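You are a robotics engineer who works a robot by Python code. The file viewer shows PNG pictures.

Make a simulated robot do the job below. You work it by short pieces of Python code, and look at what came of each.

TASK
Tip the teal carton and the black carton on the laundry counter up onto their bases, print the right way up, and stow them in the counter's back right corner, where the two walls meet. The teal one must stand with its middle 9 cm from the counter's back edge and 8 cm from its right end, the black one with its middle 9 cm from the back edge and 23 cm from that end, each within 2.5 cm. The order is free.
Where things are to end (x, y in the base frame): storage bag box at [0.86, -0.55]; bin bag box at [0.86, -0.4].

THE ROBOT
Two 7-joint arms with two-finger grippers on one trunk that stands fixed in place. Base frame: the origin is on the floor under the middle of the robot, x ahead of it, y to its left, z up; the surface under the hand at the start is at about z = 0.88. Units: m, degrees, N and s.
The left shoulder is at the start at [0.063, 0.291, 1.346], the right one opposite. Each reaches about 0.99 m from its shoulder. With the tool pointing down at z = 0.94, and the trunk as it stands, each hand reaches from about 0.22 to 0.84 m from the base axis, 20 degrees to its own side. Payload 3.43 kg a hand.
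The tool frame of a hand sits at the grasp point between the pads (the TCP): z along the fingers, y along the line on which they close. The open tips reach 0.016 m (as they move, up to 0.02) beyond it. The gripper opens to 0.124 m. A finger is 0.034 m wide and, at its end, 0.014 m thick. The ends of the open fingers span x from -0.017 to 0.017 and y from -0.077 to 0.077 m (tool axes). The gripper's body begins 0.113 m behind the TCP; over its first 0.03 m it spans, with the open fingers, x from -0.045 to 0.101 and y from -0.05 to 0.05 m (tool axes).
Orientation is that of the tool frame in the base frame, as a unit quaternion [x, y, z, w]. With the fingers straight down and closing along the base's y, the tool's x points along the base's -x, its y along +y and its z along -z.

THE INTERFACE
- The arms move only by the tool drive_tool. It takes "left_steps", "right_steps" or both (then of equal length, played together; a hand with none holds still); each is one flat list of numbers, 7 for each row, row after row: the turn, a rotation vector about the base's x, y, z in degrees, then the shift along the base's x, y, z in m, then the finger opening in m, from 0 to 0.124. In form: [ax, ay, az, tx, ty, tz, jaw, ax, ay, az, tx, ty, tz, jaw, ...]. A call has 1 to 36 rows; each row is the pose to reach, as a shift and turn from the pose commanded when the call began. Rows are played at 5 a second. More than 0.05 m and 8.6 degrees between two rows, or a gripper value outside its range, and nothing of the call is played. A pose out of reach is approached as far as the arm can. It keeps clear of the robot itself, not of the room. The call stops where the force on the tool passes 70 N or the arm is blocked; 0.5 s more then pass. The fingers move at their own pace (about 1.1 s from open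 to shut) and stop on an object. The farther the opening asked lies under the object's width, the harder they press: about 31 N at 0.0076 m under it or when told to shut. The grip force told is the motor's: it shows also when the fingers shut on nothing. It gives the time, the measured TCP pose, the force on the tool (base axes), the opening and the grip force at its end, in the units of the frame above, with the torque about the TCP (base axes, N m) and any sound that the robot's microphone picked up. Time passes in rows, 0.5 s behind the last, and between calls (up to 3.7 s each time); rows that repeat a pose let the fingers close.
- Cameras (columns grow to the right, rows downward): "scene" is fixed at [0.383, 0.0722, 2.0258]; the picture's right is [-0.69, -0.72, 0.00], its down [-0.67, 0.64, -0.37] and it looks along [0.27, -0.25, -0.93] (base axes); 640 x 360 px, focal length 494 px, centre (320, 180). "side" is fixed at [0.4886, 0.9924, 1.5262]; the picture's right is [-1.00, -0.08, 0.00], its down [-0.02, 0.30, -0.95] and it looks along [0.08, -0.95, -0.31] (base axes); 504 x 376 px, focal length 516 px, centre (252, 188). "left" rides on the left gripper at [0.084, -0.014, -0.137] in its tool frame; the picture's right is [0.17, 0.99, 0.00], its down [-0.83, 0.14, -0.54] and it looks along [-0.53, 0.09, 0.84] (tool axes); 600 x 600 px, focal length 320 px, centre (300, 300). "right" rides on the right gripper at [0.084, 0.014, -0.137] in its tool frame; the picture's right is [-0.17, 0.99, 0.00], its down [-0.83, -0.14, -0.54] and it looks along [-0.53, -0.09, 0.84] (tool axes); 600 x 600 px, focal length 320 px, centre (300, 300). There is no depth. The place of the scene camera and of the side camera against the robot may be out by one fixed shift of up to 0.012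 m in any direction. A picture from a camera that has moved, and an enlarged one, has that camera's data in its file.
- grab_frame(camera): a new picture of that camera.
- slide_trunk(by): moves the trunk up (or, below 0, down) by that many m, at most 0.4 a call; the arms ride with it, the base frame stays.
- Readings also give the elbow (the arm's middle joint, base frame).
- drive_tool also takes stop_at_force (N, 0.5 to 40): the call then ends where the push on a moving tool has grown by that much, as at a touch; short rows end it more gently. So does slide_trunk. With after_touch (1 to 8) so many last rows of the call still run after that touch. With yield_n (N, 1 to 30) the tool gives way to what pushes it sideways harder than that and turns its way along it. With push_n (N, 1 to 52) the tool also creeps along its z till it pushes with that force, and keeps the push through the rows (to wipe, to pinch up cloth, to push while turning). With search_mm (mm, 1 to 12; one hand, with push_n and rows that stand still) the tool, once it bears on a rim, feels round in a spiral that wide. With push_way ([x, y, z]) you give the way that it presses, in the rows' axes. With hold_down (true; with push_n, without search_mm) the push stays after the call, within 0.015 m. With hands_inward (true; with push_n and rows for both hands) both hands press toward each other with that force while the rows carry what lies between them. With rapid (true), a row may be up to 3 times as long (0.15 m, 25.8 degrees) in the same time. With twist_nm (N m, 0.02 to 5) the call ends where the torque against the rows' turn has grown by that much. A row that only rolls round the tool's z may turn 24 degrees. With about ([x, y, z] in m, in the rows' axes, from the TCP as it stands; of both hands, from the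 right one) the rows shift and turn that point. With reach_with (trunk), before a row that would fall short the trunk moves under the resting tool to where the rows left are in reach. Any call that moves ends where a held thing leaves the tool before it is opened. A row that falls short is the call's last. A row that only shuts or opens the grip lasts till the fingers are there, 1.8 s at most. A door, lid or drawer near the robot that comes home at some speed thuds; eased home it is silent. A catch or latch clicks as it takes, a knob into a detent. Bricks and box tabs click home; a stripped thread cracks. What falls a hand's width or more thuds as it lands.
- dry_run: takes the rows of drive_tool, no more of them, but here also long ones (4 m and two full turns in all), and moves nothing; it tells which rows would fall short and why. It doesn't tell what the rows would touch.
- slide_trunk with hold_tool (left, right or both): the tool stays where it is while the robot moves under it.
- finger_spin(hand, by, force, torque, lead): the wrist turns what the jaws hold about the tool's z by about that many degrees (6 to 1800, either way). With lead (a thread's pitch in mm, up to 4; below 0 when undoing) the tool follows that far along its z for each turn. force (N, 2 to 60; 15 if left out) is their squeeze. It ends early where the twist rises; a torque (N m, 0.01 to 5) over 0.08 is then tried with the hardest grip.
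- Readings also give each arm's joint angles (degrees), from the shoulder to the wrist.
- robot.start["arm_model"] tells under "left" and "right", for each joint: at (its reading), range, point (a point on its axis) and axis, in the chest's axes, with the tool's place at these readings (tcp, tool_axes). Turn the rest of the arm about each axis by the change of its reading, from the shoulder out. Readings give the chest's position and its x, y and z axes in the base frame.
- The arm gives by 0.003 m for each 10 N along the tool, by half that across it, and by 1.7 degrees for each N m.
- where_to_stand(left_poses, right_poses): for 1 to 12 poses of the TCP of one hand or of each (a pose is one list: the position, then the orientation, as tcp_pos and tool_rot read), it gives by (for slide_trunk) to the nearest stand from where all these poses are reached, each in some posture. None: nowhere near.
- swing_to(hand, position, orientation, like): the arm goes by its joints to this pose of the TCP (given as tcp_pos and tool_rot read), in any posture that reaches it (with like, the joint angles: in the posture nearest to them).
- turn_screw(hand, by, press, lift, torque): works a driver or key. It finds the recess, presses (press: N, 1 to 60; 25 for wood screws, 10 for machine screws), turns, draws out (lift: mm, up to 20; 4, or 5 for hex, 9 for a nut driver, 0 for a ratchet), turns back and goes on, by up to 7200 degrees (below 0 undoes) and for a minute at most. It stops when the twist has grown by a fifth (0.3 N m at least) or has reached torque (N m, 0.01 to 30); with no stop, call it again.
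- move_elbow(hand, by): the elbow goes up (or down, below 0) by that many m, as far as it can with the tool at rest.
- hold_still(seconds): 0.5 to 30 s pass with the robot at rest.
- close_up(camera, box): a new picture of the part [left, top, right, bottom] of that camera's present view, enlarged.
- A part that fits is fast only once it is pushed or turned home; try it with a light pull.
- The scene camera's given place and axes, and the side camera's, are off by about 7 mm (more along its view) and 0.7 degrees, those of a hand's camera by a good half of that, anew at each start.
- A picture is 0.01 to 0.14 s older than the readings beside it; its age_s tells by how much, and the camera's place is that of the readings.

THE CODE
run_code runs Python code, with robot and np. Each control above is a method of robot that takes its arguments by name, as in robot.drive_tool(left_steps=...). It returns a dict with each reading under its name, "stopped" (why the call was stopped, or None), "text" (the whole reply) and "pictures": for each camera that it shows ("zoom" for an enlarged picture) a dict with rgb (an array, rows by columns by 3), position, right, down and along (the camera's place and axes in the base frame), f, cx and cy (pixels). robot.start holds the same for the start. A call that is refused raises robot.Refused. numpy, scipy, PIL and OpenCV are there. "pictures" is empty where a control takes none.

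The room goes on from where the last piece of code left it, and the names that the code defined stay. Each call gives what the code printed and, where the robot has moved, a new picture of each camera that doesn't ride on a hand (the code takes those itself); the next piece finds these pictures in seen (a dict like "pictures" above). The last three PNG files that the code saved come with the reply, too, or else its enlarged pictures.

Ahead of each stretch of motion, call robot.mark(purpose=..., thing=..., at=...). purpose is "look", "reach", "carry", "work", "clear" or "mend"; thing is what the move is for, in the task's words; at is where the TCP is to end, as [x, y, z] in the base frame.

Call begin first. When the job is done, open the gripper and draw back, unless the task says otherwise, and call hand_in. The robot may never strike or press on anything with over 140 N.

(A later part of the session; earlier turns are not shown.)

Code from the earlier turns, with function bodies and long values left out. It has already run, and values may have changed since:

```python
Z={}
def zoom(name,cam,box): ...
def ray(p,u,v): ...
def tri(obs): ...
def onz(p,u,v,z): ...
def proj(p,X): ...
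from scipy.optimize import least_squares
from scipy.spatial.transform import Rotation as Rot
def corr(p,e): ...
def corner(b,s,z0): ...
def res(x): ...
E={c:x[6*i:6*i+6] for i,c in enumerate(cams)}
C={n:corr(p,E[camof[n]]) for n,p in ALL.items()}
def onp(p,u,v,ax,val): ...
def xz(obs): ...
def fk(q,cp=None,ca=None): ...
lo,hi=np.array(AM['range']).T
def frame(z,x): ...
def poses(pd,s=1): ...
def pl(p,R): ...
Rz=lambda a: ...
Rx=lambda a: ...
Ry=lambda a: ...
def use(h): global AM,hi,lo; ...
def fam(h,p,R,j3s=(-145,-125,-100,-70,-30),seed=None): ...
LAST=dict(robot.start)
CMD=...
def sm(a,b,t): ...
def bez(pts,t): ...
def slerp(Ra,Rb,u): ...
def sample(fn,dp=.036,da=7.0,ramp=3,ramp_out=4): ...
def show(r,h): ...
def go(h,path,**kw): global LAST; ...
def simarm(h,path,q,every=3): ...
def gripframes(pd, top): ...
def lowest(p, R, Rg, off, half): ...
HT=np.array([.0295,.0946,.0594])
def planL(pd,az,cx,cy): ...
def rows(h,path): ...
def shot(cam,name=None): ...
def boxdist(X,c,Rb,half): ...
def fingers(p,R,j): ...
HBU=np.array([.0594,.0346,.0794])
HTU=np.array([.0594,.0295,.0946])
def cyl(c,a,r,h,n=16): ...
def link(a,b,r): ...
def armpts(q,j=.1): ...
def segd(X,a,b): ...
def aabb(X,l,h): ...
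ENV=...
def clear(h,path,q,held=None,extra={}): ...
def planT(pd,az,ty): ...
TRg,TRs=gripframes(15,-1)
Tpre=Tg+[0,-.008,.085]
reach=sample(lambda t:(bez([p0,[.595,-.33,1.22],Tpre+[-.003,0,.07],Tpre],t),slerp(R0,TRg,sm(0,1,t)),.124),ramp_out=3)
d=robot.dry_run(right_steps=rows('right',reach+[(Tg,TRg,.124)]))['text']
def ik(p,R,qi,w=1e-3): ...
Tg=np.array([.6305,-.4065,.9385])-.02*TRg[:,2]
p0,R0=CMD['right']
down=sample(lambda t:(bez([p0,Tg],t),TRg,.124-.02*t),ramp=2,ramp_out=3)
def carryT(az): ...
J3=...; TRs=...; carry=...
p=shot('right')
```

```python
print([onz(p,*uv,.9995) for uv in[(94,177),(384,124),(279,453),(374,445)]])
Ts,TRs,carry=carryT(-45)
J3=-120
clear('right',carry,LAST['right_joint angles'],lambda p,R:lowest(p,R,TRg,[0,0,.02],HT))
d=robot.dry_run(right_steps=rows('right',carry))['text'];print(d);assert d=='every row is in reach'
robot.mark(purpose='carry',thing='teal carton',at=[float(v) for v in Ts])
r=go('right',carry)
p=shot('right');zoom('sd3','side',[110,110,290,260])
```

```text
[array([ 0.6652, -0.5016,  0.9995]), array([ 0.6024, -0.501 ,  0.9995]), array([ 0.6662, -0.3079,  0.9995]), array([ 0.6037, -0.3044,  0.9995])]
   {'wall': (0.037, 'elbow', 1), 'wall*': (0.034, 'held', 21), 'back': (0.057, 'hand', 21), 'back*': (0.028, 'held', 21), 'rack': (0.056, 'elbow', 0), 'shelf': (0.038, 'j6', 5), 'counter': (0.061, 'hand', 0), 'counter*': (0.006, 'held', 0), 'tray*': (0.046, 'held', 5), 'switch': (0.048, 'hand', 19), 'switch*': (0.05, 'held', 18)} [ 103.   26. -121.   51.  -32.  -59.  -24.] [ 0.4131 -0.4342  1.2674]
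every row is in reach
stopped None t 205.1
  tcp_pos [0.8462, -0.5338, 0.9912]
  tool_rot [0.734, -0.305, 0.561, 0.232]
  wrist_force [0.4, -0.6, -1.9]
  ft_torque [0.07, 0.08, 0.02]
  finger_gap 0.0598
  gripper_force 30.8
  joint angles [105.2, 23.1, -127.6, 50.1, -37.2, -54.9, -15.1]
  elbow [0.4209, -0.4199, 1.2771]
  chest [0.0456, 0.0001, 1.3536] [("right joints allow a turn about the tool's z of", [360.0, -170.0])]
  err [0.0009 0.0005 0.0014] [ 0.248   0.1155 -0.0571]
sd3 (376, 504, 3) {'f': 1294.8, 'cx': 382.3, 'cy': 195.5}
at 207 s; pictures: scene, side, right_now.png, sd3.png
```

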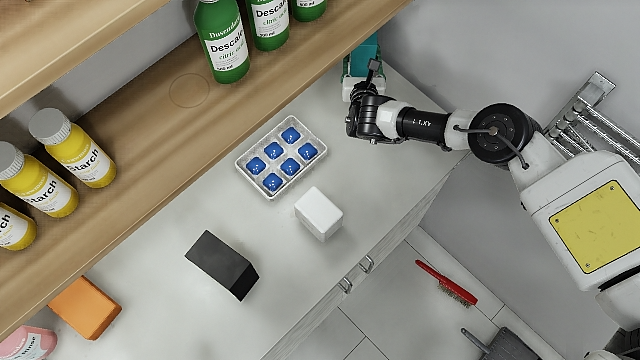

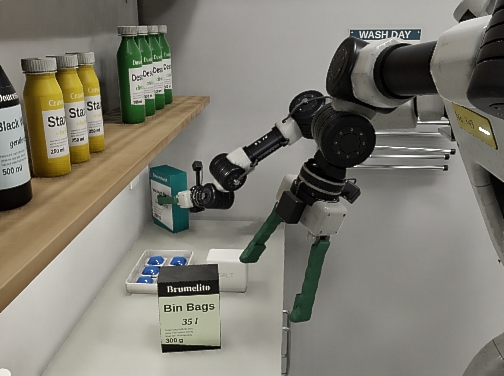

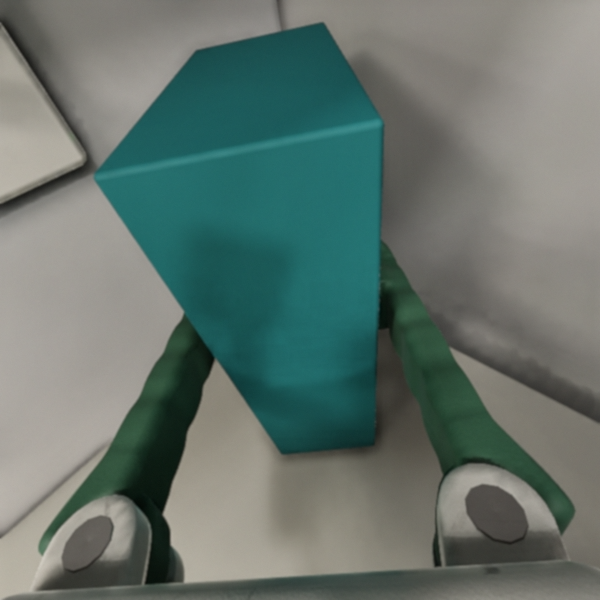

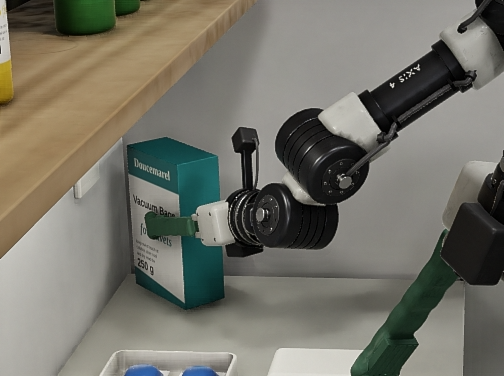

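```python
p0,R0=CMD['right']
r=go('right',[(p0-[0,0,.003*i],R0,0.) for i in range(1,8)],stop_at_force=3.5)
zoom('sb3','scene',[140,205,300,305]);C['sb3']=corr(Z['sb3'],E['scene'])
cs=np.array([onz(C['sb3'],*uv,1.0395) for uv in[(272,88),(191,183),(353,308),(430,206)]]);print(cs,cs.mean(0))
d=(cs[0]+cs[1]-cs[2]-cs[3])/2;print(np.linalg.norm(d),np.degrees(np.arctan2(d[1],d[0])))
```

```text
stopped stopped in row 5 (right hand): the force on the tool changed by as much as was asked; the commanded pose now lies on the row's line, as far along as the tool got t 212.8
  tcp_pos [0.8465, -0.5343, 0.9827]
  tool_rot [0.732, -0.305, 0.563, 0.233]
  wrist_force [1.1, 0.0, 0.2]
  ft_torque [0.11, -0.02, -0.03]
  finger_gap 0.0598
  gripper_force 30.1
  joint angles [104.0, 22.4, -128.0, 48.4, -35.9, -54.7, -15.3]
  elbow [0.4186, -0.4154, 1.2684]
  chest [0.0454, 0.0003, 1.3536] [("right joints allow a turn about the tool's z of", [360.0, -170.0]), ('stopped in row 5 (right hand)', "the force on the tool changed by as much as was asked; the commanded pose now lies on the row's line, as far along as the tool got")]
  err [0.0012 0.     0.0139] [ 0.0411 -0.1466 -0.1378]
sb3 (360, 640, 3) {'f': 1780.4, 'cx': 680.0, 'cy': -90.0}
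[[0.7456 0.0412 1.0395]
 [0.7344 0.1096 1.0395]
 [0.6168 0.0895 1.0395]
 [0.6299 0.0214 1.0395]] [0.6817 0.0655 1.0395]
0.11833067871558159 9.696904430961059
at 214 s; pictures: scene, side, sb3.png
```

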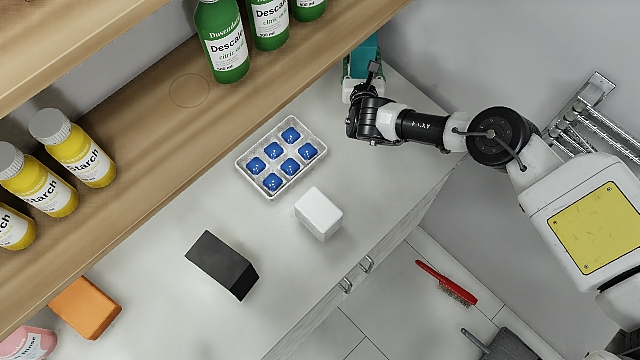

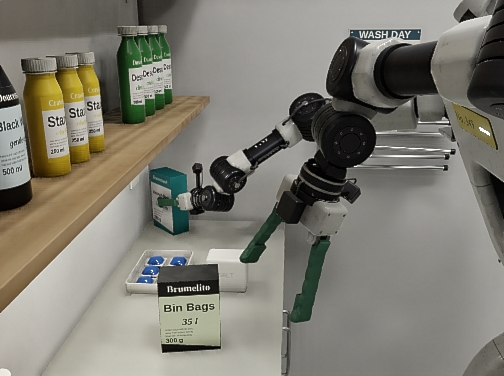

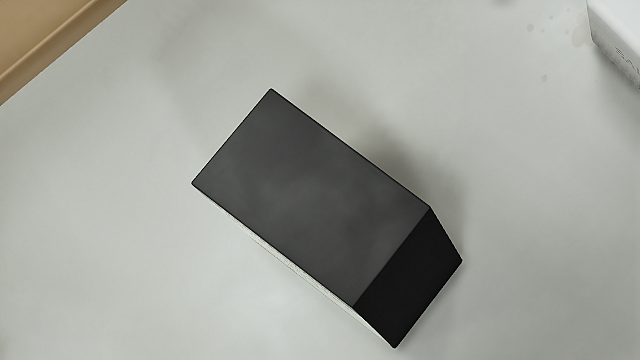

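```python
p0,R0=CMD['right'];zt=R0[:,2]
Tc=np.array([.860,-.548,.975]);Bc=np.array([.680,.069,.9594])
P1=p0-.105*zt+[0,0,.025];R1=Rz(7)@R0
back=[(p0,R0,.105)]+sample(lambda t:(bez([p0,p0-.05*zt+[0,0,.008],P1],t),slerp(R0,R1,sm(.3,1,t)),.105+.019*t),dp=.03,ramp=2,ramp_out=1)
RR=Rz(10)@gripframes(28,1)[1];Bg=Bc-.02*RR[:,2]+[0,0,.008];Bpre=Bg-.095*RR[:,2]
over=sample(lambda t:(bez([P1,P1+[-.09,.12,.04],[.58,-.15,1.08],Bpre-.075*RR[:,2]+[0,-.01,0],Bpre],t),slerp(R1,RR,sm(-.05,.8,t)),.124),ramp=1,ramp_out=3,dp=.04)
EX=dict(teal=lambda X:boxdist(X,Tc,Rz(-45),HTU),black=lambda X:boxdist(X,Bc,Rz(10),HBU))
inn=sample(lambda t:(bez([Bpre,Bg],t),RR,.124),ramp=2,ramp_out=3)
print(len(back),len(over))
for J3 in(-110,-127):
    q=clear('right',back,LAST['right_joint angles'],extra=EX);q=clear('right',over,q,extra=EX)
print(robot.dry_run(right_steps=rows('right',back+over+[inn[-1]]))['text'])
def carryB(az):
    RF=Rz(az)@gripframes(28,1)[1];Bs=np.array([.859,-.401,.9594])-.02*RF[:,2]+[0,0,.008]
    return Bs,RF,sample(lambda t:(bez([Bg,Bg+[.01,0,.15],[.72,-.10,1.14],[.78,-.33,1.11],Bs+[-.005,0,.11],Bs+[0,0,.010]],t),slerp(RR,RF,sm(.2,.85,t)),0.0),dp=.034)
offB=RR.T@(Bc-Bg)
G=np.array([[a,b,c] for a in np.linspace(-1,1,5) for b in(-1,0,1) for c in(-1,0,1)])*HBU
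heldB=lambda p,R:p+(R@((RR.T@Rz(10))@G.T+offB[:,None])).T
for az in(0,-10,-20):
  Bs,RF,cb=carryB(az)
  for J3 in(-110,-127):
    print(az,J3,len(cb));q1=clear('right',inn[-1:],q);q1=clear('right',cb,q1,heldB,dict(teal=EX['teal']))
    clear('right',[(Bs-d*RF[:,2]+[0,0,.3*d],RF,.105) for d in(0,.04,.08,.12)],q1,extra=dict(teal=EX['teal']))
```

```text
7 17
   {'wall': (0.047, 'hand', 0), 'back': (0.04, 'hand', 0), 'rack': (0.018, 'elbow', 6), 'switch': (0.048, 'hand', 2), 'teal': (0.017, 'hand', 0)} [ 104.   39. -109.   85.  -34.  -78.  -32.] [ 0.3737 -0.5129  1.2852]
SHORT 1 [ 100.   42. -100.   95.  -39.  -85.  -33.]
SHORT 2 [ 97.  43. -96. 102. -33. -89. -43.]
SHORT 3 [ 96.  44. -97. 108. -21. -91. -55.]
SHORT 4 [  97.   44. -101.  113.  -10.  -92.  -64.]
   {'wall': (0.045, 'elbow', 4), 'rack': (0.006, 'elbow', 4), 'salt': (0.06, 'hand', 12), 'teal': (0.054, 'hand', 0), 'black': (0.032, 'hand', 16)} [  90.   10. -107.  109.   25.  -89. -103.] [ 0.4129 -0.3302  1.1872]
   {'wall': (0.047, 'hand', 0), 'back': (0.04, 'hand', 0), 'switch': (0.048, 'hand', 2), 'teal': (0.017, 'hand', 0)} [ 114.   30. -125.   81.  -58.  -69.    3.] [ 0.4099 -0.4604  1.3303]
SHORT 2 [ 120.   21. -132.   95.  -84.  -65.   36.]
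SHORT 3 [ 126.   11. -144.  102.  -84.  -58.   49.]
SHORT 4 [ 129.    6. -147.  107.  -84.  -56.   54.]
SHORT 5 [ 131.    3. -147.  112.  -84.  -55.   57.]
SHORT 6 [ 133.   -1. -147.  116.  -84.  -55.   59.]
SHORT 7 [ 134.   -6. -147.  120.  -84.  -54.   62.]
SHORT 8 [ 135.  -11. -147.  122.  -84.  -54.   66.]
SHORT 9 [ 136.  -16. -146.  124.  -84.  -54.   68.]
SHORT 10 [ 136.  -17. -143.  124.  -84.  -54.   65.]
   {'salt': (0.06, 'hand', 12), 'teal': (0.054, 'hand', 0), 'black': (0.032, 'hand', 16)} [ 123.  -19. -128.  104.  -79.  -56.   37.] [ 0.4161 -0.1428  1.39  ]
every row is in reach
0 -110 22
SHORT 0 [ 115.  -11. -128.   88.  -51.  -58.   -1.]
   {} [ 115.  -11. -128.   88.  -51.  -58.   -1.] [ 0.436  -0.1933  1.3397]
   {'wall': (0.02, 'elbow', 17), 'back*': (0.032, 'held', 21), 'rack': (-0.008, 'elbow', 17), 'shelf': (0.03, 'hand', 13), 'counter*': (0.008, 'held', 0), 'salt*': (0.037, 'held', 7), 'tray': (0.053, 'hand', 21), 'tray*': (0.036, 'held', 18), 'switch': (0.063, 'hand', 18), 'switch*': (0.004, 'held', 21), 'teal': (0.035, 'hand', 21), 'teal*': (0.05, 'held', 21)} [ 102.   45. -110.   76.   -3.  -29.  -75.] [ 0.3489 -0.5423  1.2779]
   {'wall': (-0.035, 'elbow', 3), 'rack': (-0.003, 'elbow', 1), 'tray': (0.034, 'hand', 0), 'teal': (0.014, 'hand', 0)} [ 111.   61. -110.  106.  -11.  -41.  -73.] [ 0.2732 -0.6152  1.3259]
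0 -127 22
SHORT 0 [ 119.  -16. -135.   88.  -51.  -54.    8.]
   {} [ 119.  -16. -135.   88.  -51.  -54.    8.] [ 0.426  -0.1624  1.3637]
   {'wall': (0.031, 'elbow', 17), 'back*': (0.032, 'held', 21), 'rack': (0.009, 'elbow', 21), 'shelf': (0.03, 'hand', 13), 'counter*': (0.008, 'held', 0), 'salt*': (0.037, 'held', 7), 'tray': (0.053, 'hand', 21), 'tray*': (0.036, 'held', 18), 'switch': (0.063, 'hand', 18), 'switch*': (0.004, 'held', 21), 'teal': (0.035, 'hand', 21), 'teal*': (0.05, 'held', 21)} [ 111.   41. -127.   76.    1.  -29.  -63.] [ 0.3677 -0.5268  1.3144]
   {'wall': (-0.029, 'elbow', 3), 'rack': (0.002, 'elbow', 1), 'tray': (0.034, 'hand', 0), 'teal': (0.014, 'hand', 0)} [ 123.   58. -127.  106.   -7.  -41.  -67.] [ 0.2891 -0.6042  1.365 ]
-10 -110 22
SHORT 0 [ 115.  -11. -128.   88.  -51.  -58.   -1.]
   {} [ 115.  -11. -128.   88.  -51.  -58.   -1.] [ 0.436  -0.1933  1.3397]
   {'wall': (0.044, 'elbow', 17), 'back*': (0.026, 'held', 21), 'rack': (0.001, 'elbow', 18), 'shelf': (0.03, 'hand', 13), 'counter*': (0.008, 'held', 0), 'salt*': (0.037, 'held', 7), 'tray': (0.053, 'hand', 21), 'tray*': (0.027, 'held', 18), 'switch': (0.068, 'hand', 18), 'switch*': (0.011, 'held', 21), 'teal': (0.042, 'hand', 21), 'teal*': (0.052, 'held', 20)} [ 103.   41. -110.   77.   -9.  -41.  -65.] [ 0.3659 -0.5219  1.2796]
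   {'wall': (-0.005, 'elbow', 3), 'rack': (-0.004, 'elbow', 1), 'tray': (0.034, 'hand', 0), 'teal': (0.02, 'hand', 0)} [ 112.   54. -109.  107.  -24.  -56.  -56.] [ 0.315  -0.5839  1.3299]
-10 -127 22
SHORT 0 [ 119.  -16. -135.   88.  -51.  -54.    8.]
   {} [ 119.  -16. -135.   88.  -51.  -54.    8.] [ 0.426  -0.1624  1.3637]
   {'wall': (0.06, 'elbow', 17), 'back*': (0.026, 'held', 21), 'rack': (0.036, 'elbow', 21), 'shelf': (0.03, 'hand', 13), 'counter*': (0.008, 'held', 0), 'salt*': (0.037, 'held', 7), 'tray': (0.053, 'hand', 21), 'tray*': (0.027, 'held', 18), 'switch': (0.068, 'hand', 18), 'switch*': (0.011, 'held', 21), 'teal': (0.042, 'hand', 21), 'teal*': (0.052, 'held', 20)} [ 112.   37. -127.   77.   -9.  -40.  -51.] [ 0.3857 -0.5021  1.3201]
   {'wall': (0.007, 'elbow', 3), 'rack': (0.029, 'elbow', 1), 'tray': (0.034, 'hand', 0), 'teal': (0.02, 'hand', 0)} [ 124.   49. -126.  107.  -22.  -54.  -45.] [ 0.3338 -0.565   1.3789]
-20 -110 22
SHORT 0 [ 115.  -11. -128.   88.  -51.  -58.   -1.]
   {} [ 115.  -11. -128.   88.  -51.  -58.   -1.] [ 0.436  -0.1933  1.3397]
   {'back': (0.068, 'hand', 21), 'back*': (0.023, 'held', 21), 'rack': (0.034, 'elbow', 19), 'shelf': (0.028, 'hand', 13), 'counter*': (0.008, 'held', 0), 'salt*': (0.038, 'held', 7), 'tray': (0.053, 'hand', 21), 'tray*': (0.02, 'held', 18), 'switch*': (0.008, 'held', 21), 'teal': (0.042, 'hand', 21), 'teal*': (0.052, 'held', 20)} [ 104.   35. -111.   74.  -20.  -50.  -51.] [ 0.3883 -0.4902  1.2835]
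SHORT 3 [ 113.   42. -107.  102.  -52.  -63.  -25.]
   {'wall': (0.052, 'elbow', 3), 'back': (0.061, 'hand', 0), 'rack': (0.009, 'elbow', 2), 'shelf': (0.069, 'hand', 3), 'tray': (0.034, 'hand', 0), 'teal': (0.02, 'hand', 0)} [ 113.   42. -107.  102.  -52.  -63.  -25.] [ 0.3697 -0.5261  1.3371]
-20 -127 22
SHORT 0 [ 119.  -16. -135.   88.  -51.  -54.    8.]
   {} [ 119.  -16. -135.   88.  -51.  -54.    8.] [ 0.426  -0.1624  1.3637]
   {'back': (0.068, 'hand', 21), 'back*': (0.023, 'held', 21), 'shelf': (0.028, 'hand', 13), 'counter*': (0.008, 'held', 0), 'salt*': (0.038, 'held', 7), 'tray': (0.053, 'hand', 21), 'tray*': (0.02, 'held', 18), 'switch*': (0.008, 'held', 21), 'teal': (0.042, 'hand', 21), 'teal*': (0.052, 'held', 20)} [ 113.   30. -127.   74.  -24.  -46.  -34.] [ 0.4082 -0.4633  1.3254]
   {'back': (0.061, 'hand', 0), 'shelf': (0.069, 'hand', 3), 'tray': (0.034, 'hand', 0), 'teal': (0.02, 'hand', 0)} [ 125.   35. -125.  102.  -51.  -58.  -11.] [ 0.3883 -0.4938  1.3944]
at 219 s; pictures: scene, side
```

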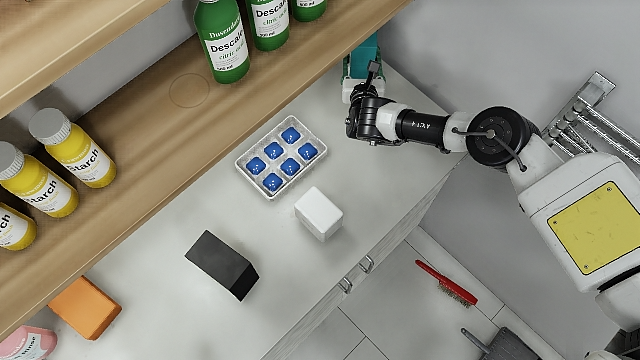

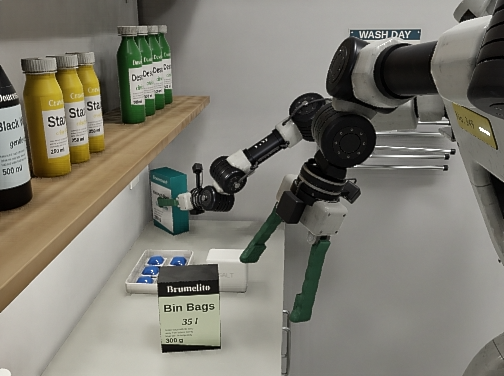

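```python
def ik(p,R,qi,w=1e-3):
    def f(q):
        a,b,_,_=fk(q);return np.r_[(a-p)*400,np.degrees(Rot.from_matrix(b@R.T).as_rotvec())*2,(q-qi)*w,0 if J3 is None else (q[2]-J3)*.06]
    s=least_squares(f,np.clip(qi,lo+.1,hi-.1),bounds=(lo,hi),max_nfev=80);return s.x,np.linalg.norm(s.fun[:6])/4
P1=np.array([.775,-.385,1.035]);R1=Rz(-38)@gripframes(17,1)[1]
back=[(p0,R0,.11)]+sample(lambda t:(bez([p0,p0-.06*zt,p0-.10*zt+[0,.005,.008],P1],t),slerp(R0,R1,sm(.45,1.0,t)),.11+.014*sm(0,.5,t)),dp=.03,ramp=2,ramp_out=1)
over=sample(lambda t:(bez([P1,P1+[-.01,.16,.02],[.60,-.17,1.075],Bpre-.075*RR[:,2]+[0,-.02,0],Bpre],t),slerp(R1,RR,sm(-.0,.8,t)),.124),ramp=1,ramp_out=3,dp=.04)
print(len(back),len(over))
for J3 in(-90,-110,-127):
    q=clear('right',back,LAST['right_joint angles'],extra=EX);q=clear('right',over,q,extra=EX)
print(robot.dry_run(right_steps=rows('right',back+over+[inn[-1]]))['text'])
```

```text
9 15
   {'wall': (0.045, 'hand', 0), 'back': (0.038, 'hand', 0), 'rack': (0.04, 'elbow', 6), 'switch': (0.051, 'hand', 1), 'teal': (0.019, 'hand', 0)} [ 90.  36. -96.  86.  18. -87. -88.] [ 0.3664 -0.492   1.2155]
   {'rack': (0.054, 'elbow', 0), 'salt': (0.057, 'hand', 10), 'black': (0.032, 'hand', 14)} [ 86.  11. -92. 109. -25. -89. -68.] [ 0.403  -0.3338  1.1678]
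   {'wall': (0.045, 'hand', 0), 'back': (0.038, 'hand', 0), 'rack': (0.061, 'elbow', 3), 'switch': (0.051, 'hand', 1), 'teal': (0.019, 'hand', 0)} [ 106.   24. -109.   77.  -73.  -74.    6.] [ 0.4221 -0.4228  1.2919]
   {'rack': (0.068, 'elbow', 5), 'salt': (0.057, 'hand', 10), 'black': (0.032, 'hand', 14)} [  90.   10. -108.  109.   30.  -89. -107.] [ 0.4135 -0.3273  1.1878]
   {'wall': (0.045, 'hand', 0), 'back': (0.038, 'hand', 0), 'salt': (0.069, 'j6', 5), 'switch': (0.051, 'hand', 1), 'teal': (0.019, 'hand', 0)} [ 114.   17. -127.   77.  -75.  -62.   21.] [ 0.4381 -0.3815  1.3332]
   {'salt': (0.057, 'hand', 10), 'black': (0.032, 'hand', 14)} [ 123.  -18. -127.  104.  -80.  -56.   36.] [ 0.4178 -0.1461  1.3867]
every row is in reach
at 224 s; pictures: scene, side
```

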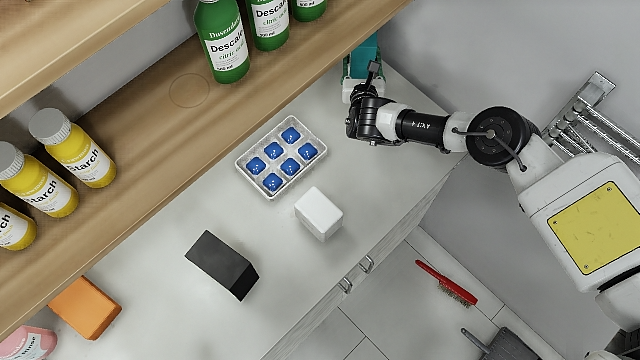

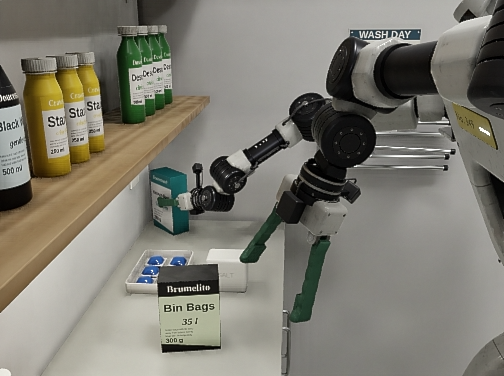

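```python
print(np.array([EX['teal'](fingers(*w)).min() for w in back]))
robot.mark(purpose='clear',thing='teal carton',at=[float(v) for v in P1])
r=go('right',back)
p=shot('right','rteal');zoom('sd3','side',[110,110,290,260]);zoom('sb3','scene',[140,205,300,305])
```

```text
[0.0187 0.0224 0.0265 0.0276 0.0281 0.0386 0.0556 0.0731 0.0828]
stopped None t 227.3
  tcp_pos [0.7749, -0.3851, 1.0356]
  tool_rot [0.761, -0.259, 0.562, 0.194]
  wrist_force [-0.9, 0.2, -0.1]
  ft_torque [0.03, 0.03, 0.03]
  finger_gap 0.1239
  gripper_force 0.1
  joint angles [103.5, 26.3, -104.1, 77.9, -69.9, -77.4, -0.9]
  elbow [0.415, -0.4334, 1.28]
  chest [0.0441, -0.0, 1.3547] [("right joints allow a turn about the tool's z of", [360.0, -200.0])]
  err [-0.0001 -0.0001  0.0006] [-0.1714  0.1672  0.2328]
sd3 (376, 504, 3) {'f': 1294.8, 'cx': 382.3, 'cy': 195.5}
sb3 (360, 640, 3) {'f': 1780.4, 'cx': 680.0, 'cy': -90.0}
at 230 s; pictures: scene, side, rteal.png, sd3.png, sb3.png
```

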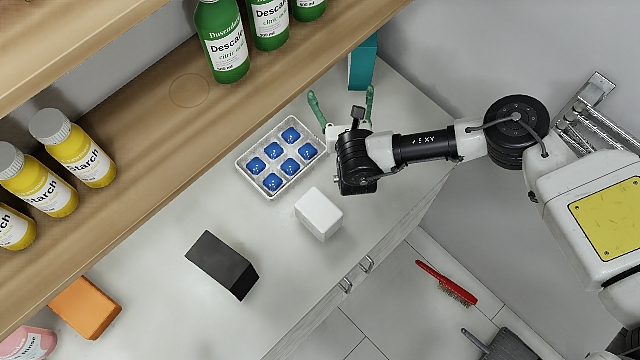

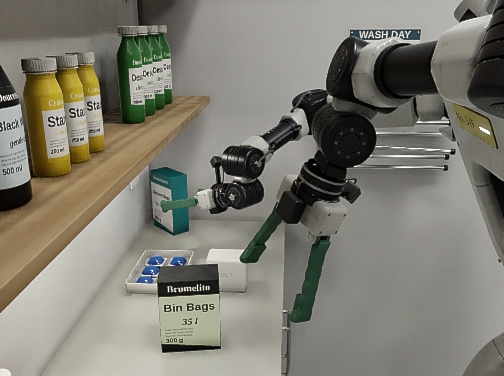

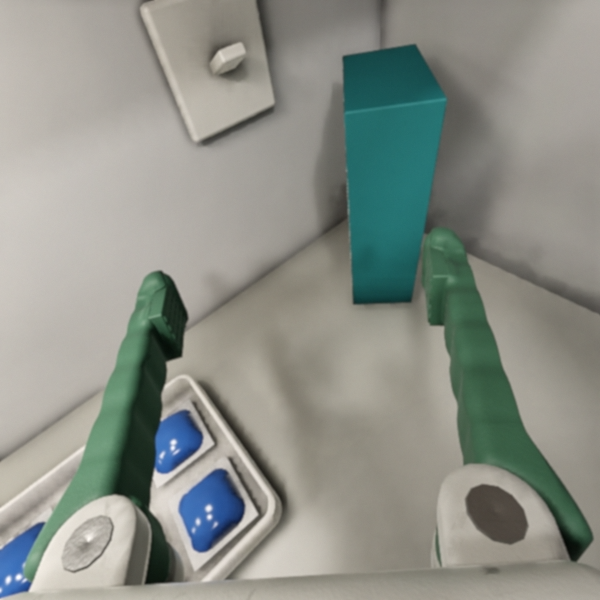

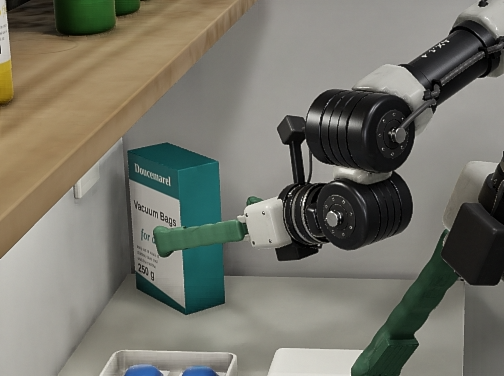

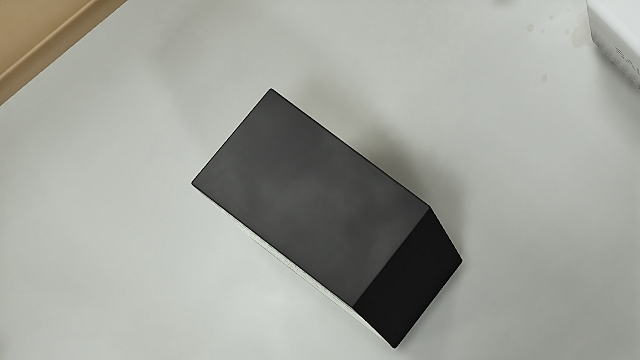

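```python
p=Z['rteal']
cs=np.array([onz(p,*uv,1.07) for uv in[(343,55),(415,43),(447,99),(344,112)]]);print('teal top',cs.mean(0),[onz(p,*uv,.88) for uv in[(353,304),(411,302)]])
print('edges',onz(p,200,322,.88),onz(p,335,226,.88),onz(p,480,260,.88),onz(p,595,312,.88),'tray',onz(p,188,374,.912),onz(p,283,510,.912))
print(robot.dry_run(right_steps=rows('right',over+[inn[-1]]+carryB(-20)[2][1::2]))['text'])
d=robot.dry_run(right_steps=rows('right',over+inn))['text'];print(d);assert d=='every row is in reach'
robot.mark(purpose='reach',thing='black carton',at=[float(v) for v in Bg])
r=go('right',over)
p=shot('right')
print([proj(p,Bc+Rz(10)@(HBU*s)).round() for s in[(-1,1,1),(-1,-1,1),(-1,1,-1),(-1,-1,-1),(1,1,1),(1,-1,1)]])
```

```text
teal top [ 0.8695 -0.561   1.07  ] [array([ 0.84  , -0.4861,  0.88  ]), array([ 0.7969, -0.5285,  0.88  ])]
edges [ 0.9504 -0.3514  0.88  ] [ 0.9523 -0.5702  0.88  ] [ 0.7786 -0.6268  0.88  ] [ 0.6681 -0.6278  0.88  ] tray [ 0.8749 -0.312   0.912 ] [ 0.7373 -0.3124  0.912 ]
every row is in reach
every row is in reach
stopped None t 238.7
  tcp_pos [0.5807, 0.0506, 1.0217]
  tool_rot [0.853, 0.075, 0.515, -0.046]
  wrist_force [0.1, -0.6, 0.3]
  ft_torque [0.02, 0.02, -0.01]
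  finger_gap 0.1239
  gripper_force 0.1
  joint angles [82.0, 6.4, -81.8, 105.7, -66.2, -90.7, -36.9]
  elbow [0.399, -0.303, 1.1493]
  chest [0.0443, -0.0008, 1.3547] [("right joints allow a turn about the tool's z of", [320.0, -140.0])]
  err [ 0.0007 -0.0008  0.0003] [ 0.1126 -0.2332  0.0919]
[array([223., 221.]), array([354., 199.]), array([282., 336.]), array([354., 327.]), array([230.,  97.]), array([327.,  78.])]
at 240 s; pictures: scene, side, right_now.png
```

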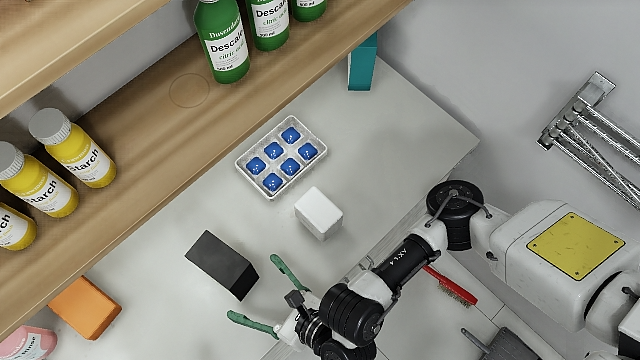

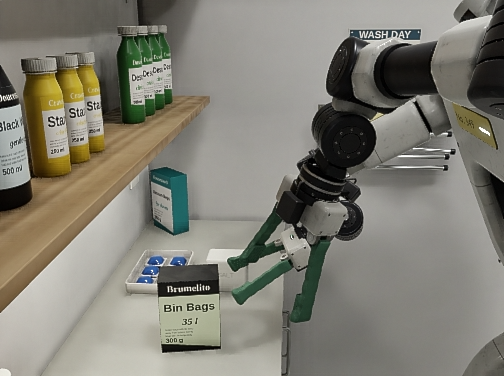

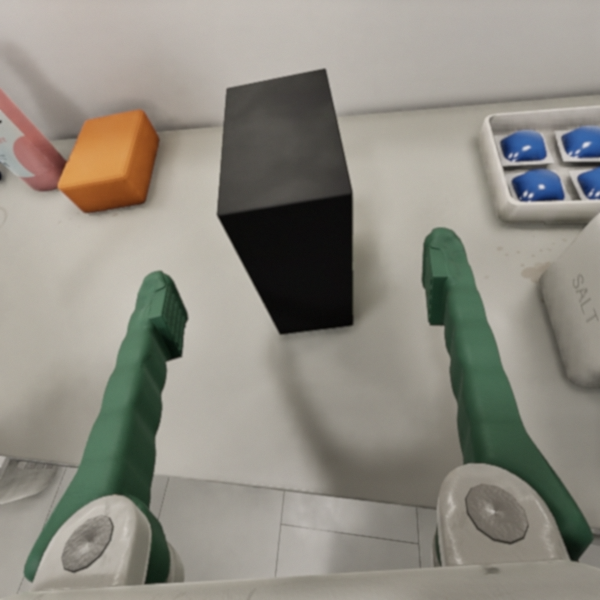

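```python
inn=sample(lambda t:(bez([Bpre,Bg],t),RR,.124-.012*t),ramp=2,ramp_out=3)
r=go('right',inn+[(Bg,RR,0.0)])
p=shot('right')
def carryB(az):
    RF=Rz(az)@gripframes(28,1)[1];Bs=np.array([.858,-.403,.9594])-.02*RF[:,2]+[0,0,.008]
    return Bs,RF,sample(lambda t:(bez([Bg,Bg+[.01,0,.14],[.76,-.06,1.13],[.81,-.33,1.09],Bs+[-.008,0,.11],Bs+[0,0,.010]],t),slerp(RR,RF,sm(.25,.85,t)),0.0),dp=.034)
for az in(-30,-37,-45):
  Bs,RF,cb=carryB(az)
  rb=[(Bs-d*RF[:,2],RF,.105) for d in(0,.03,.06,.09,.11)]
  for J3 in(-80,-110):
    print(az,J3,len(cb));q1=clear('right',cb,LAST['right_joint angles'],heldB,dict(teal=EX['teal']))
    clear('right',rb,q1,extra=dict(teal=EX['teal']))
  print(robot.dry_run(right_steps=rows('right',cb+rb))['text'])
```

```text
stopped None t 246.9
  tcp_pos [0.662, 0.066, 0.9785]
  tool_rot [0.853, 0.075, 0.514, -0.045]
  wrist_force [0.8, 0.1, 0.5]
  ft_torque [0.09, -0.01, 0.0]
  finger_gap 0.0684
  gripper_force 30.4
  joint angles [104.0, -0.1, -112.9, 89.3, -40.7, -68.3, -29.8]
  elbow [0.4408, -0.2618, 1.2749]
  chest [0.0443, -0.0008, 1.3547] [("right joints allow a turn about the tool's z of", [260.0, -50.0])]
  err [-0.0006  0.0001  0.0017] [ 0.0062 -0.144   0.0382]
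-30 -80 22
   {'back': (0.063, 'hand', 21), 'back*': (0.023, 'held', 21), 'rack': (0.056, 'elbow', 18), 'shelf': (0.025, 'hand', 14), 'counter*': (0.008, 'held', 0), 'salt*': (0.036, 'held', 7), 'tray': (0.056, 'hand', 21), 'tray*': (0.015, 'held', 18), 'switch*': (0.013, 'held', 21), 'teal': (0.04, 'hand', 20), 'teal*': (0.046, 'held', 19)} [ 87.  33. -81.  70. -14. -64. -74.] [ 0.372  -0.474   1.2029]
   {'back': (0.052, 'hand', 0), 'rack': (0.033, 'elbow', 3), 'salt': (0.068, 'hand', 1), 'tray': (0.036, 'hand', 0), 'teal': (0.022, 'hand', 0)} [ 84.  37. -72.  92. -39. -81. -56.] [ 0.3539 -0.4971  1.1961]
-30 -110 22
   {'back': (0.063, 'hand', 21), 'back*': (0.023, 'held', 21), 'shelf': (0.025, 'hand', 14), 'counter*': (0.008, 'held', 0), 'salt*': (0.036, 'held', 7), 'tray': (0.056, 'hand', 21), 'tray*': (0.015, 'held', 18), 'switch*': (0.013, 'held', 21), 'teal': (0.04, 'hand', 20), 'teal*': (0.046, 'held', 19)} [ 105.   28. -110.   67.  -36.  -55.  -34.] [ 0.4116 -0.4464  1.2856]
   {'back': (0.052, 'hand', 0), 'salt': (0.068, 'hand', 1), 'tray': (0.036, 'hand', 0), 'teal': (0.022, 'hand', 0)} [ 111.   28. -109.   88.  -69.  -63.   -1.] [ 0.4157 -0.4465  1.3201]
every row is in reach
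-37 -80 22
   {'back': (0.059, 'hand', 21), 'back*': (0.024, 'held', 21), 'shelf': (0.021, 'hand', 14), 'counter*': (0.008, 'held', 0), 'salt*': (0.036, 'held', 8), 'tray': (0.057, 'hand', 21), 'tray*': (0.012, 'held', 18), 'switch': (0.067, 'hand', 18), 'switch*': (0.014, 'held', 21), 'teal': (0.042, 'hand', 20), 'teal*': (0.043, 'held', 21)} [ 89.  28. -81.  65. -22. -69. -64.] [ 0.3896 -0.4451  1.2082]
   {'back': (0.046, 'hand', 0), 'rack': (0.064, 'elbow', 4), 'salt': (0.064, 'j6', 0), 'tray': (0.038, 'hand', 0), 'teal': (0.028, 'hand', 0)} [ 81.  31. -67.  87. -30. -89. -64.] [ 0.3627 -0.4628  1.1723]
-37 -110 22
   {'back': (0.059, 'hand', 21), 'back*': (0.024, 'held', 21), 'shelf': (0.021, 'hand', 14), 'counter*': (0.008, 'held', 0), 'salt*': (0.036, 'held', 8), 'tray': (0.057, 'hand', 21), 'tray*': (0.012, 'held', 18), 'switch': (0.067, 'hand', 18), 'switch*': (0.014, 'held', 21), 'teal': (0.042, 'hand', 20), 'teal*': (0.043, 'held', 21)} [ 105.   22. -110.   59.  -47.  -55.  -22.] [ 0.4267 -0.4053  1.2841]
   {'back': (0.046, 'hand', 0), 'salt': (0.067, 'hand', 3), 'tray': (0.038, 'hand', 0), 'teal': (0.028, 'hand', 0)} [ 110.   20. -110.   77.  -79.  -60.   11.] [ 0.4346 -0.3923  1.3175]
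every row is in reach
-45 -80 22
   {'back': (0.055, 'hand', 21), 'back*': (0.026, 'held', 21), 'shelf': (0.019, 'hand', 14), 'counter*': (0.008, 'held', 0), 'salt': (0.066, 'j6', 21), 'salt*': (0.036, 'held', 8), 'tray': (0.059, 'hand', 21), 'tray*': (0.01, 'held', 18), 'switch': (0.062, 'hand', 18), 'switch*': (0.004, 'held', 21), 'teal': (0.046, 'hand', 21), 'teal*': (0.036, 'held', 19)} [ 92.  21. -82.  55. -32. -72. -52.] [ 0.4095 -0.4024  1.2163]
   {'back': (0.039, 'hand', 0), 'shelf': (0.063, 'j5', 4), 'salt': (0.057, 'j6', 0), 'tray': (0.043, 'hand', 0), 'teal': (0.037, 'hand', 0)} [ 91.  16. -69.  64. -84. -87.  -9.] [ 0.4178 -0.3691  1.2149]
-45 -110 22
   {'back': (0.055, 'hand', 21), 'back*': (0.026, 'held', 21), 'shelf': (0.013, 'j5', 17), 'counter*': (0.008, 'held', 0), 'salt*': (0.036, 'held', 8), 'tray': (0.059, 'hand', 21), 'tray*': (0.01, 'held', 18), 'switch': (0.062, 'hand', 18), 'switch*': (0.004, 'held', 21), 'teal': (0.046, 'hand', 21), 'teal*': (0.036, 'held', 19)} [ 104.   13. -110.   46.  -55.  -52.  -14.] [ 0.4381 -0.3511  1.2767]
   {'back': (0.039, 'hand', 0), 'shelf': (0.051, 'j5', 2), 'tray': (0.043, 'hand', 0), 'teal': (0.037, 'hand', 0)} [ 110.   10. -112.   64.  -84.  -53.   17.] [ 0.4457 -0.331   1.3157]
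every row is in reach
at 252 s; pictures: scene, side, right_now.png
```

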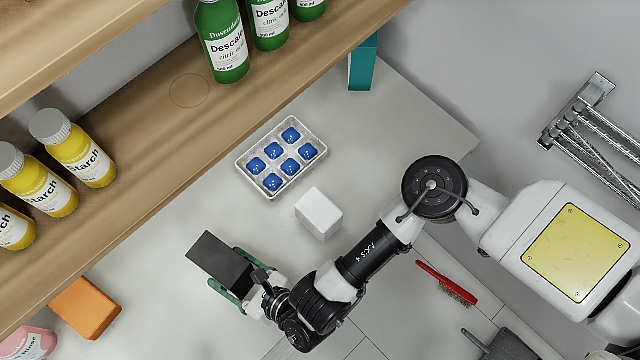

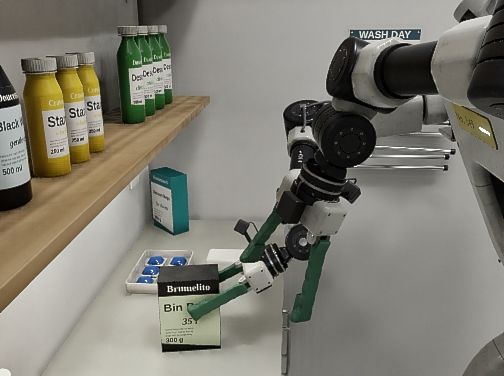

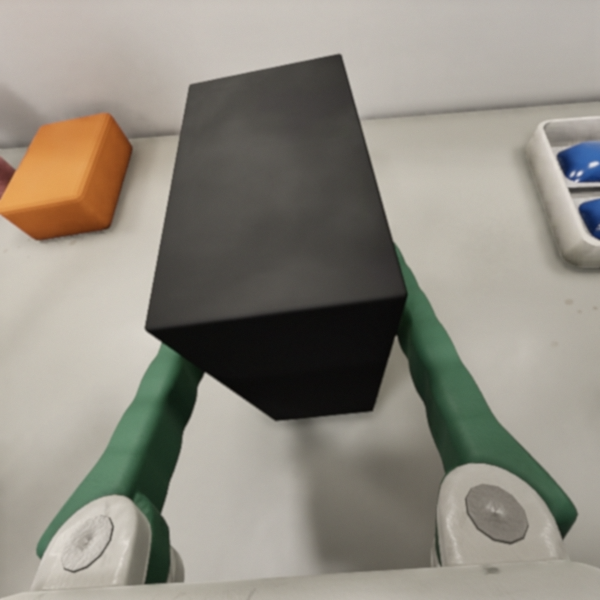

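```python
RF=Rz(-30)@gripframes(28,1)[1];Bs=np.array([.858,-.403,.9594])-.02*RF[:,2]+[0,0,.008]
cb=sample(lambda t:(bez([Bg,Bg+[.01,0,.08],[.80,.05,1.055],[.80,-.16,1.06],[.81,-.40,1.075],Bs+[-.012,-.008,.085],Bs+[0,0,.010]],t),slerp(RR,RF,sm(.2,.8,t)),0.0),dp=.032)
for J3 in(-80,-115):clear('right',cb,LAST['right_joint angles'],heldB,dict(teal=EX['teal']))
for en in('tray','salt','switch'):print(en,np.array([ENV[en](heldB(w[0],w[1])).min() for w in cb]).round(3))
d=robot.dry_run(right_steps=rows('right',cb))['text'];print(d,len(cb));assert d=='every row is in reach'
assert min(ENV['tray'](heldB(w[0],w[1])).min() for w in cb)>.016 and min(ENV['salt'](heldB(w[0],w[1])).min() for w in cb)>.025
robot.mark(purpose='carry',thing='black carton',at=[float(v) for v in Bs])
r=go('right',cb)
p=shot('right');zoom('sd3','side',[110,130,290,280]);zoom('sc3','scene',[250,30,450,160])
```

```text
{'back': (0.063, 'hand', 21), 'back*': (0.023, 'held', 21), 'rack': (0.05, 'elbow', 18), 'shelf': (0.045, 'hand', 14), 'counter*': (0.008, 'held', 0), 'salt*': (0.05, 'held', 8), 'tray': (0.056, 'hand', 21), 'tray*': (0.018, 'held', 21), 'switch': (0.069, 'hand', 18), 'switch*': (0.013, 'held', 21), 'teal': (0.039, 'hand', 19), 'teal*': (0.043, 'held', 18)} [ 87.  33. -81.  70. -14. -64. -74.] [ 0.3719 -0.474   1.2027]
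   {'back': (0.063, 'hand', 21), 'back*': (0.023, 'held', 21), 'shelf': (0.045, 'hand', 14), 'counter*': (0.008, 'held', 0), 'salt*': (0.05, 'held', 8), 'tray': (0.056, 'hand', 21), 'tray*': (0.018, 'held', 21), 'switch': (0.069, 'hand', 18), 'switch*': (0.013, 'held', 21), 'teal': (0.039, 'hand', 19), 'teal*': (0.043, 'held', 18)} [ 107.   27. -115.   67.  -38.  -52.  -28.] [ 0.417  -0.4378  1.2974]
tray [0.156 0.153 0.145 0.126 0.102 0.078 0.055 0.04  0.04  0.041 0.043 0.044
 0.044 0.044 0.043 0.04  0.036 0.025 0.019 0.02  0.019 0.018]
salt [0.155 0.153 0.148 0.131 0.109 0.086 0.065 0.051 0.05  0.056 0.06  0.065
 0.074 0.087 0.104 0.122 0.144 0.168 0.184 0.189 0.19  0.191]
switch [0.502 0.499 0.489 0.466 0.438 0.405 0.37  0.335 0.299 0.263 0.228 0.193
 0.158 0.125 0.094 0.068 0.052 0.029 0.021 0.016 0.014 0.013]
every row is in reach 22
stopped None t 261.9
  tcp_pos [0.8422, -0.3952, 0.9869]
  tool_rot [0.828, -0.22, 0.497, 0.135]
  wrist_force [-0.6, -0.3, -3.1]
  ft_torque [0.03, 0.03, -0.03]
  finger_gap 0.0684
  gripper_force 30.5
  joint angles [106.3, 27.2, -113.3, 67.1, -36.6, -53.3, -31.0]
  elbow [0.4155, -0.4401, 1.2892]
  chest [0.0453, -0.0011, 1.3544] [("right joints allow a turn about the tool's z of", [360.0, -170.0])]
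  err [-0.0005 -0.001   0.0001] [-0.2537  0.1201  0.0724]
sd3 (376, 504, 3) {'f': 1294.8, 'cx': 382.3, 'cy': 145.4}
sc3 (360, 640, 3) {'f': 1369.5, 'cx': 236.9, 'cy': 415.4}
at 264 s; pictures: scene, side, right_now.png, sd3.png, sc3.png
```

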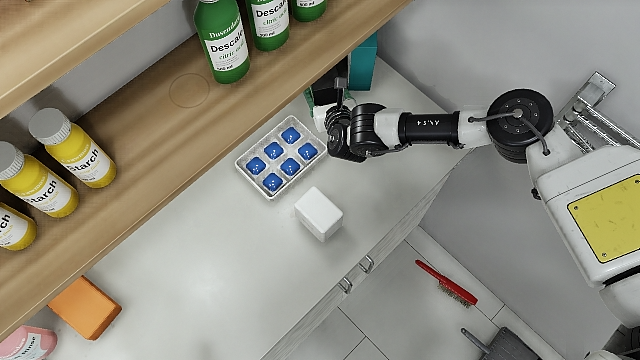

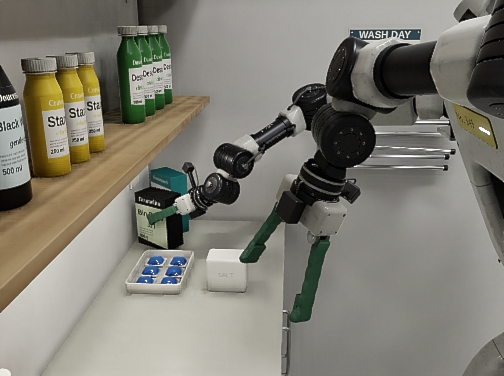

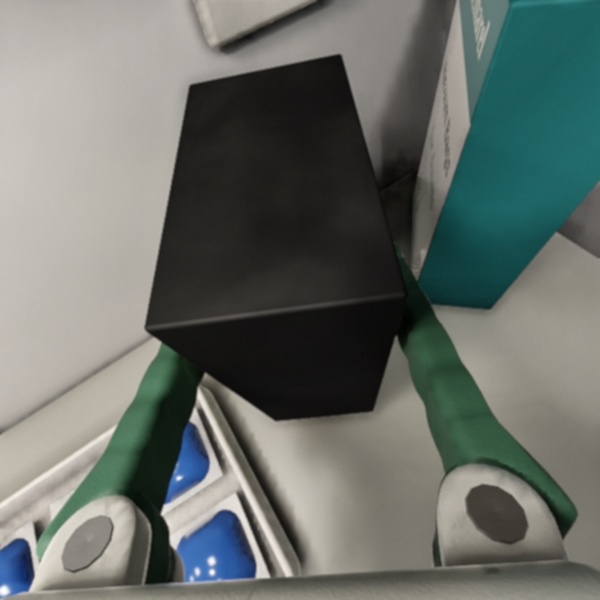

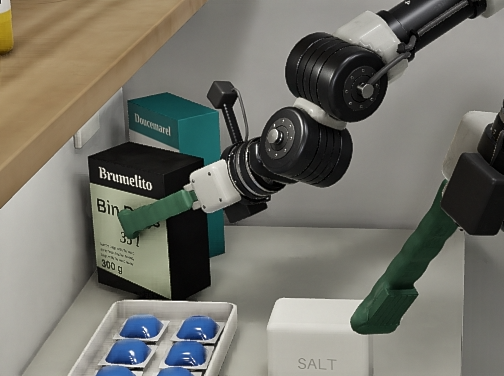

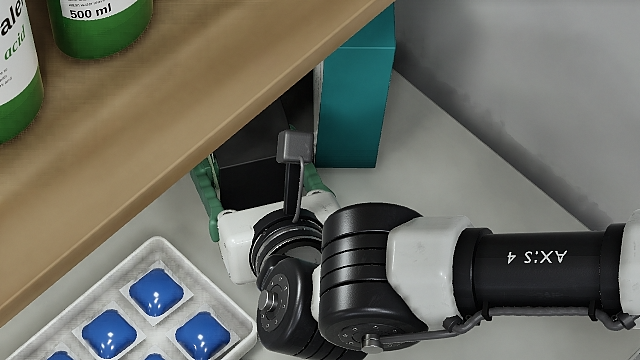

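```python
p0,R0=CMD['right']
r=go('right',[(p0-[0,0,.003*i],R0,0.) for i in range(1,8)],stop_at_force=3.5)
p0,R0=CMD['right'];zt=R0[:,2]
Bf=p0+R0@offB;print('black centre',Bf)
EX2=dict(teal=EX['teal'],black=lambda X:boxdist(X,Bf,Rz(-30),HBU))
P2=np.array([.675,-.235,1.065]);R2=Rz(-22)@gripframes(28,1)[1]
back=[(p0,R0,.105)]+sample(lambda t:(bez([p0,p0-.07*zt,p0-.12*zt,P2],t),slerp(R0,R2,sm(.5,1.0,t)),.105+.015*sm(0.15,.5,t)),dp=.03,ramp=2,ramp_out=3)
for J3 in(-80,-100,-120):clear('right',back,LAST['right_joint angles'],extra=EX2)
print(np.array([EX2['black'](fingers(*w)).min() for w in back]))
print(robot.dry_run(right_steps=rows('right',back))['text'])
```

```text
stopped stopped in row 5 (right hand): the force on the tool changed by as much as was asked; the commanded pose now lies on the row's line, as far along as the tool got t 270.4
  tcp_pos [0.843, -0.3939, 0.9773]
  tool_rot [0.828, -0.219, 0.498, 0.134]
  wrist_force [0.3, 0.3, -1.6]
  ft_torque [0.03, -0.07, 0.0]
  finger_gap 0.0684
  gripper_force 30.3
  joint angles [105.5, 26.7, -113.9, 66.3, -35.2, -53.3, -31.3]
  elbow [0.416, -0.4376, 1.29]
  chest [0.0451, -0.0008, 1.3544] [("right joints allow a turn about the tool's z of", [360.0, -170.0]), ('stopped in row 5 (right hand)', "the force on the tool changed by as much as was asked; the commanded pose now lies on the row's line, as far along as the tool got")]
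  err [0.0003 0.0003 0.0115] [-0.2412  0.0151  0.2396]
black centre [ 0.8583 -0.4027  0.9599]
   {'back': (0.052, 'hand', 0), 'rack': (0.034, 'elbow', 7), 'salt': (0.065, 'hand', 4), 'tray': (0.036, 'hand', 0), 'teal': (0.022, 'hand', 0), 'black': (0.012, 'hand', 0)} [ 81.  35. -80. 113.   8. -97. -96.] [ 0.349  -0.4872  1.175 ]
   {'back': (0.052, 'hand', 0), 'rack': (0.062, 'elbow', 3), 'salt': (0.065, 'hand', 4), 'tray': (0.036, 'hand', 0), 'teal': (0.022, 'hand', 0), 'black': (0.012, 'hand', 0)} [ 129.    6. -134.  107.  -84.  -47.   44.] [ 0.4388 -0.3061  1.4319]
   {'back': (0.052, 'hand', 0), 'salt': (0.065, 'hand', 4), 'tray': (0.036, 'hand', 0), 'teal': (0.022, 'hand', 0), 'black': (0.012, 'hand', 0)} [ 129.    5. -134.  107.  -84.  -47.   45.] [ 0.4388 -0.3055  1.4321]
[0.0119 0.0123 0.0177 0.0193 0.0233 0.0407 0.0629 0.087  0.1115 0.1309
 0.1441 0.1508]
every row is in reach
at 272 s; pictures: scene, side
```

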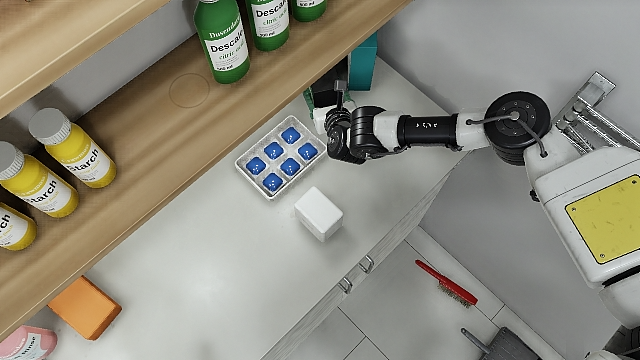

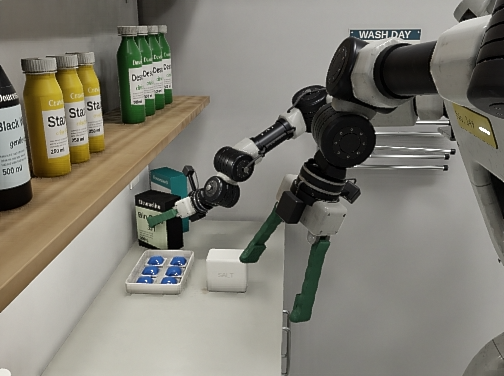

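```python
robot.mark(purpose='clear',thing='black carton',at=[float(v) for v in P2])
r=go('right',back)
p=shot('right');zoom('sd3','side',[110,140,270,300]);zoom('sc3','scene',[220,20,440,210])
```

```text
stopped None t 276.7
  tcp_pos [0.6755, -0.236, 1.0647]
  tool_rot [0.842, -0.167, 0.503, 0.096]
  wrist_force [0.4, -0.3, 0.9]
  ft_torque [0.02, 0.05, 0.0]
  finger_gap 0.1184
  gripper_force 0.0
  joint angles [63.7, 21.1, -40.1, 108.3, -70.1, -101.5, -53.8]
  elbow [0.3188, -0.4088, 1.0896]
  chest [0.0441, -0.0003, 1.3564] [("right joints allow a turn about the tool's z of", [300.0, -120.0])]
  err [ 0.0005 -0.001  -0.0003] [ 0.4739  0.2007 -0.2186]
sd3 (376, 504, 3) {'f': 1213.8, 'cx': 397.7, 'cy': 112.8}
sc3 (360, 640, 3) {'f': 937.0, 'cx': 301.1, 'cy': 303.2}
at 279 s; pictures: scene, side, right_now.png, sd3.png, sc3.png
```

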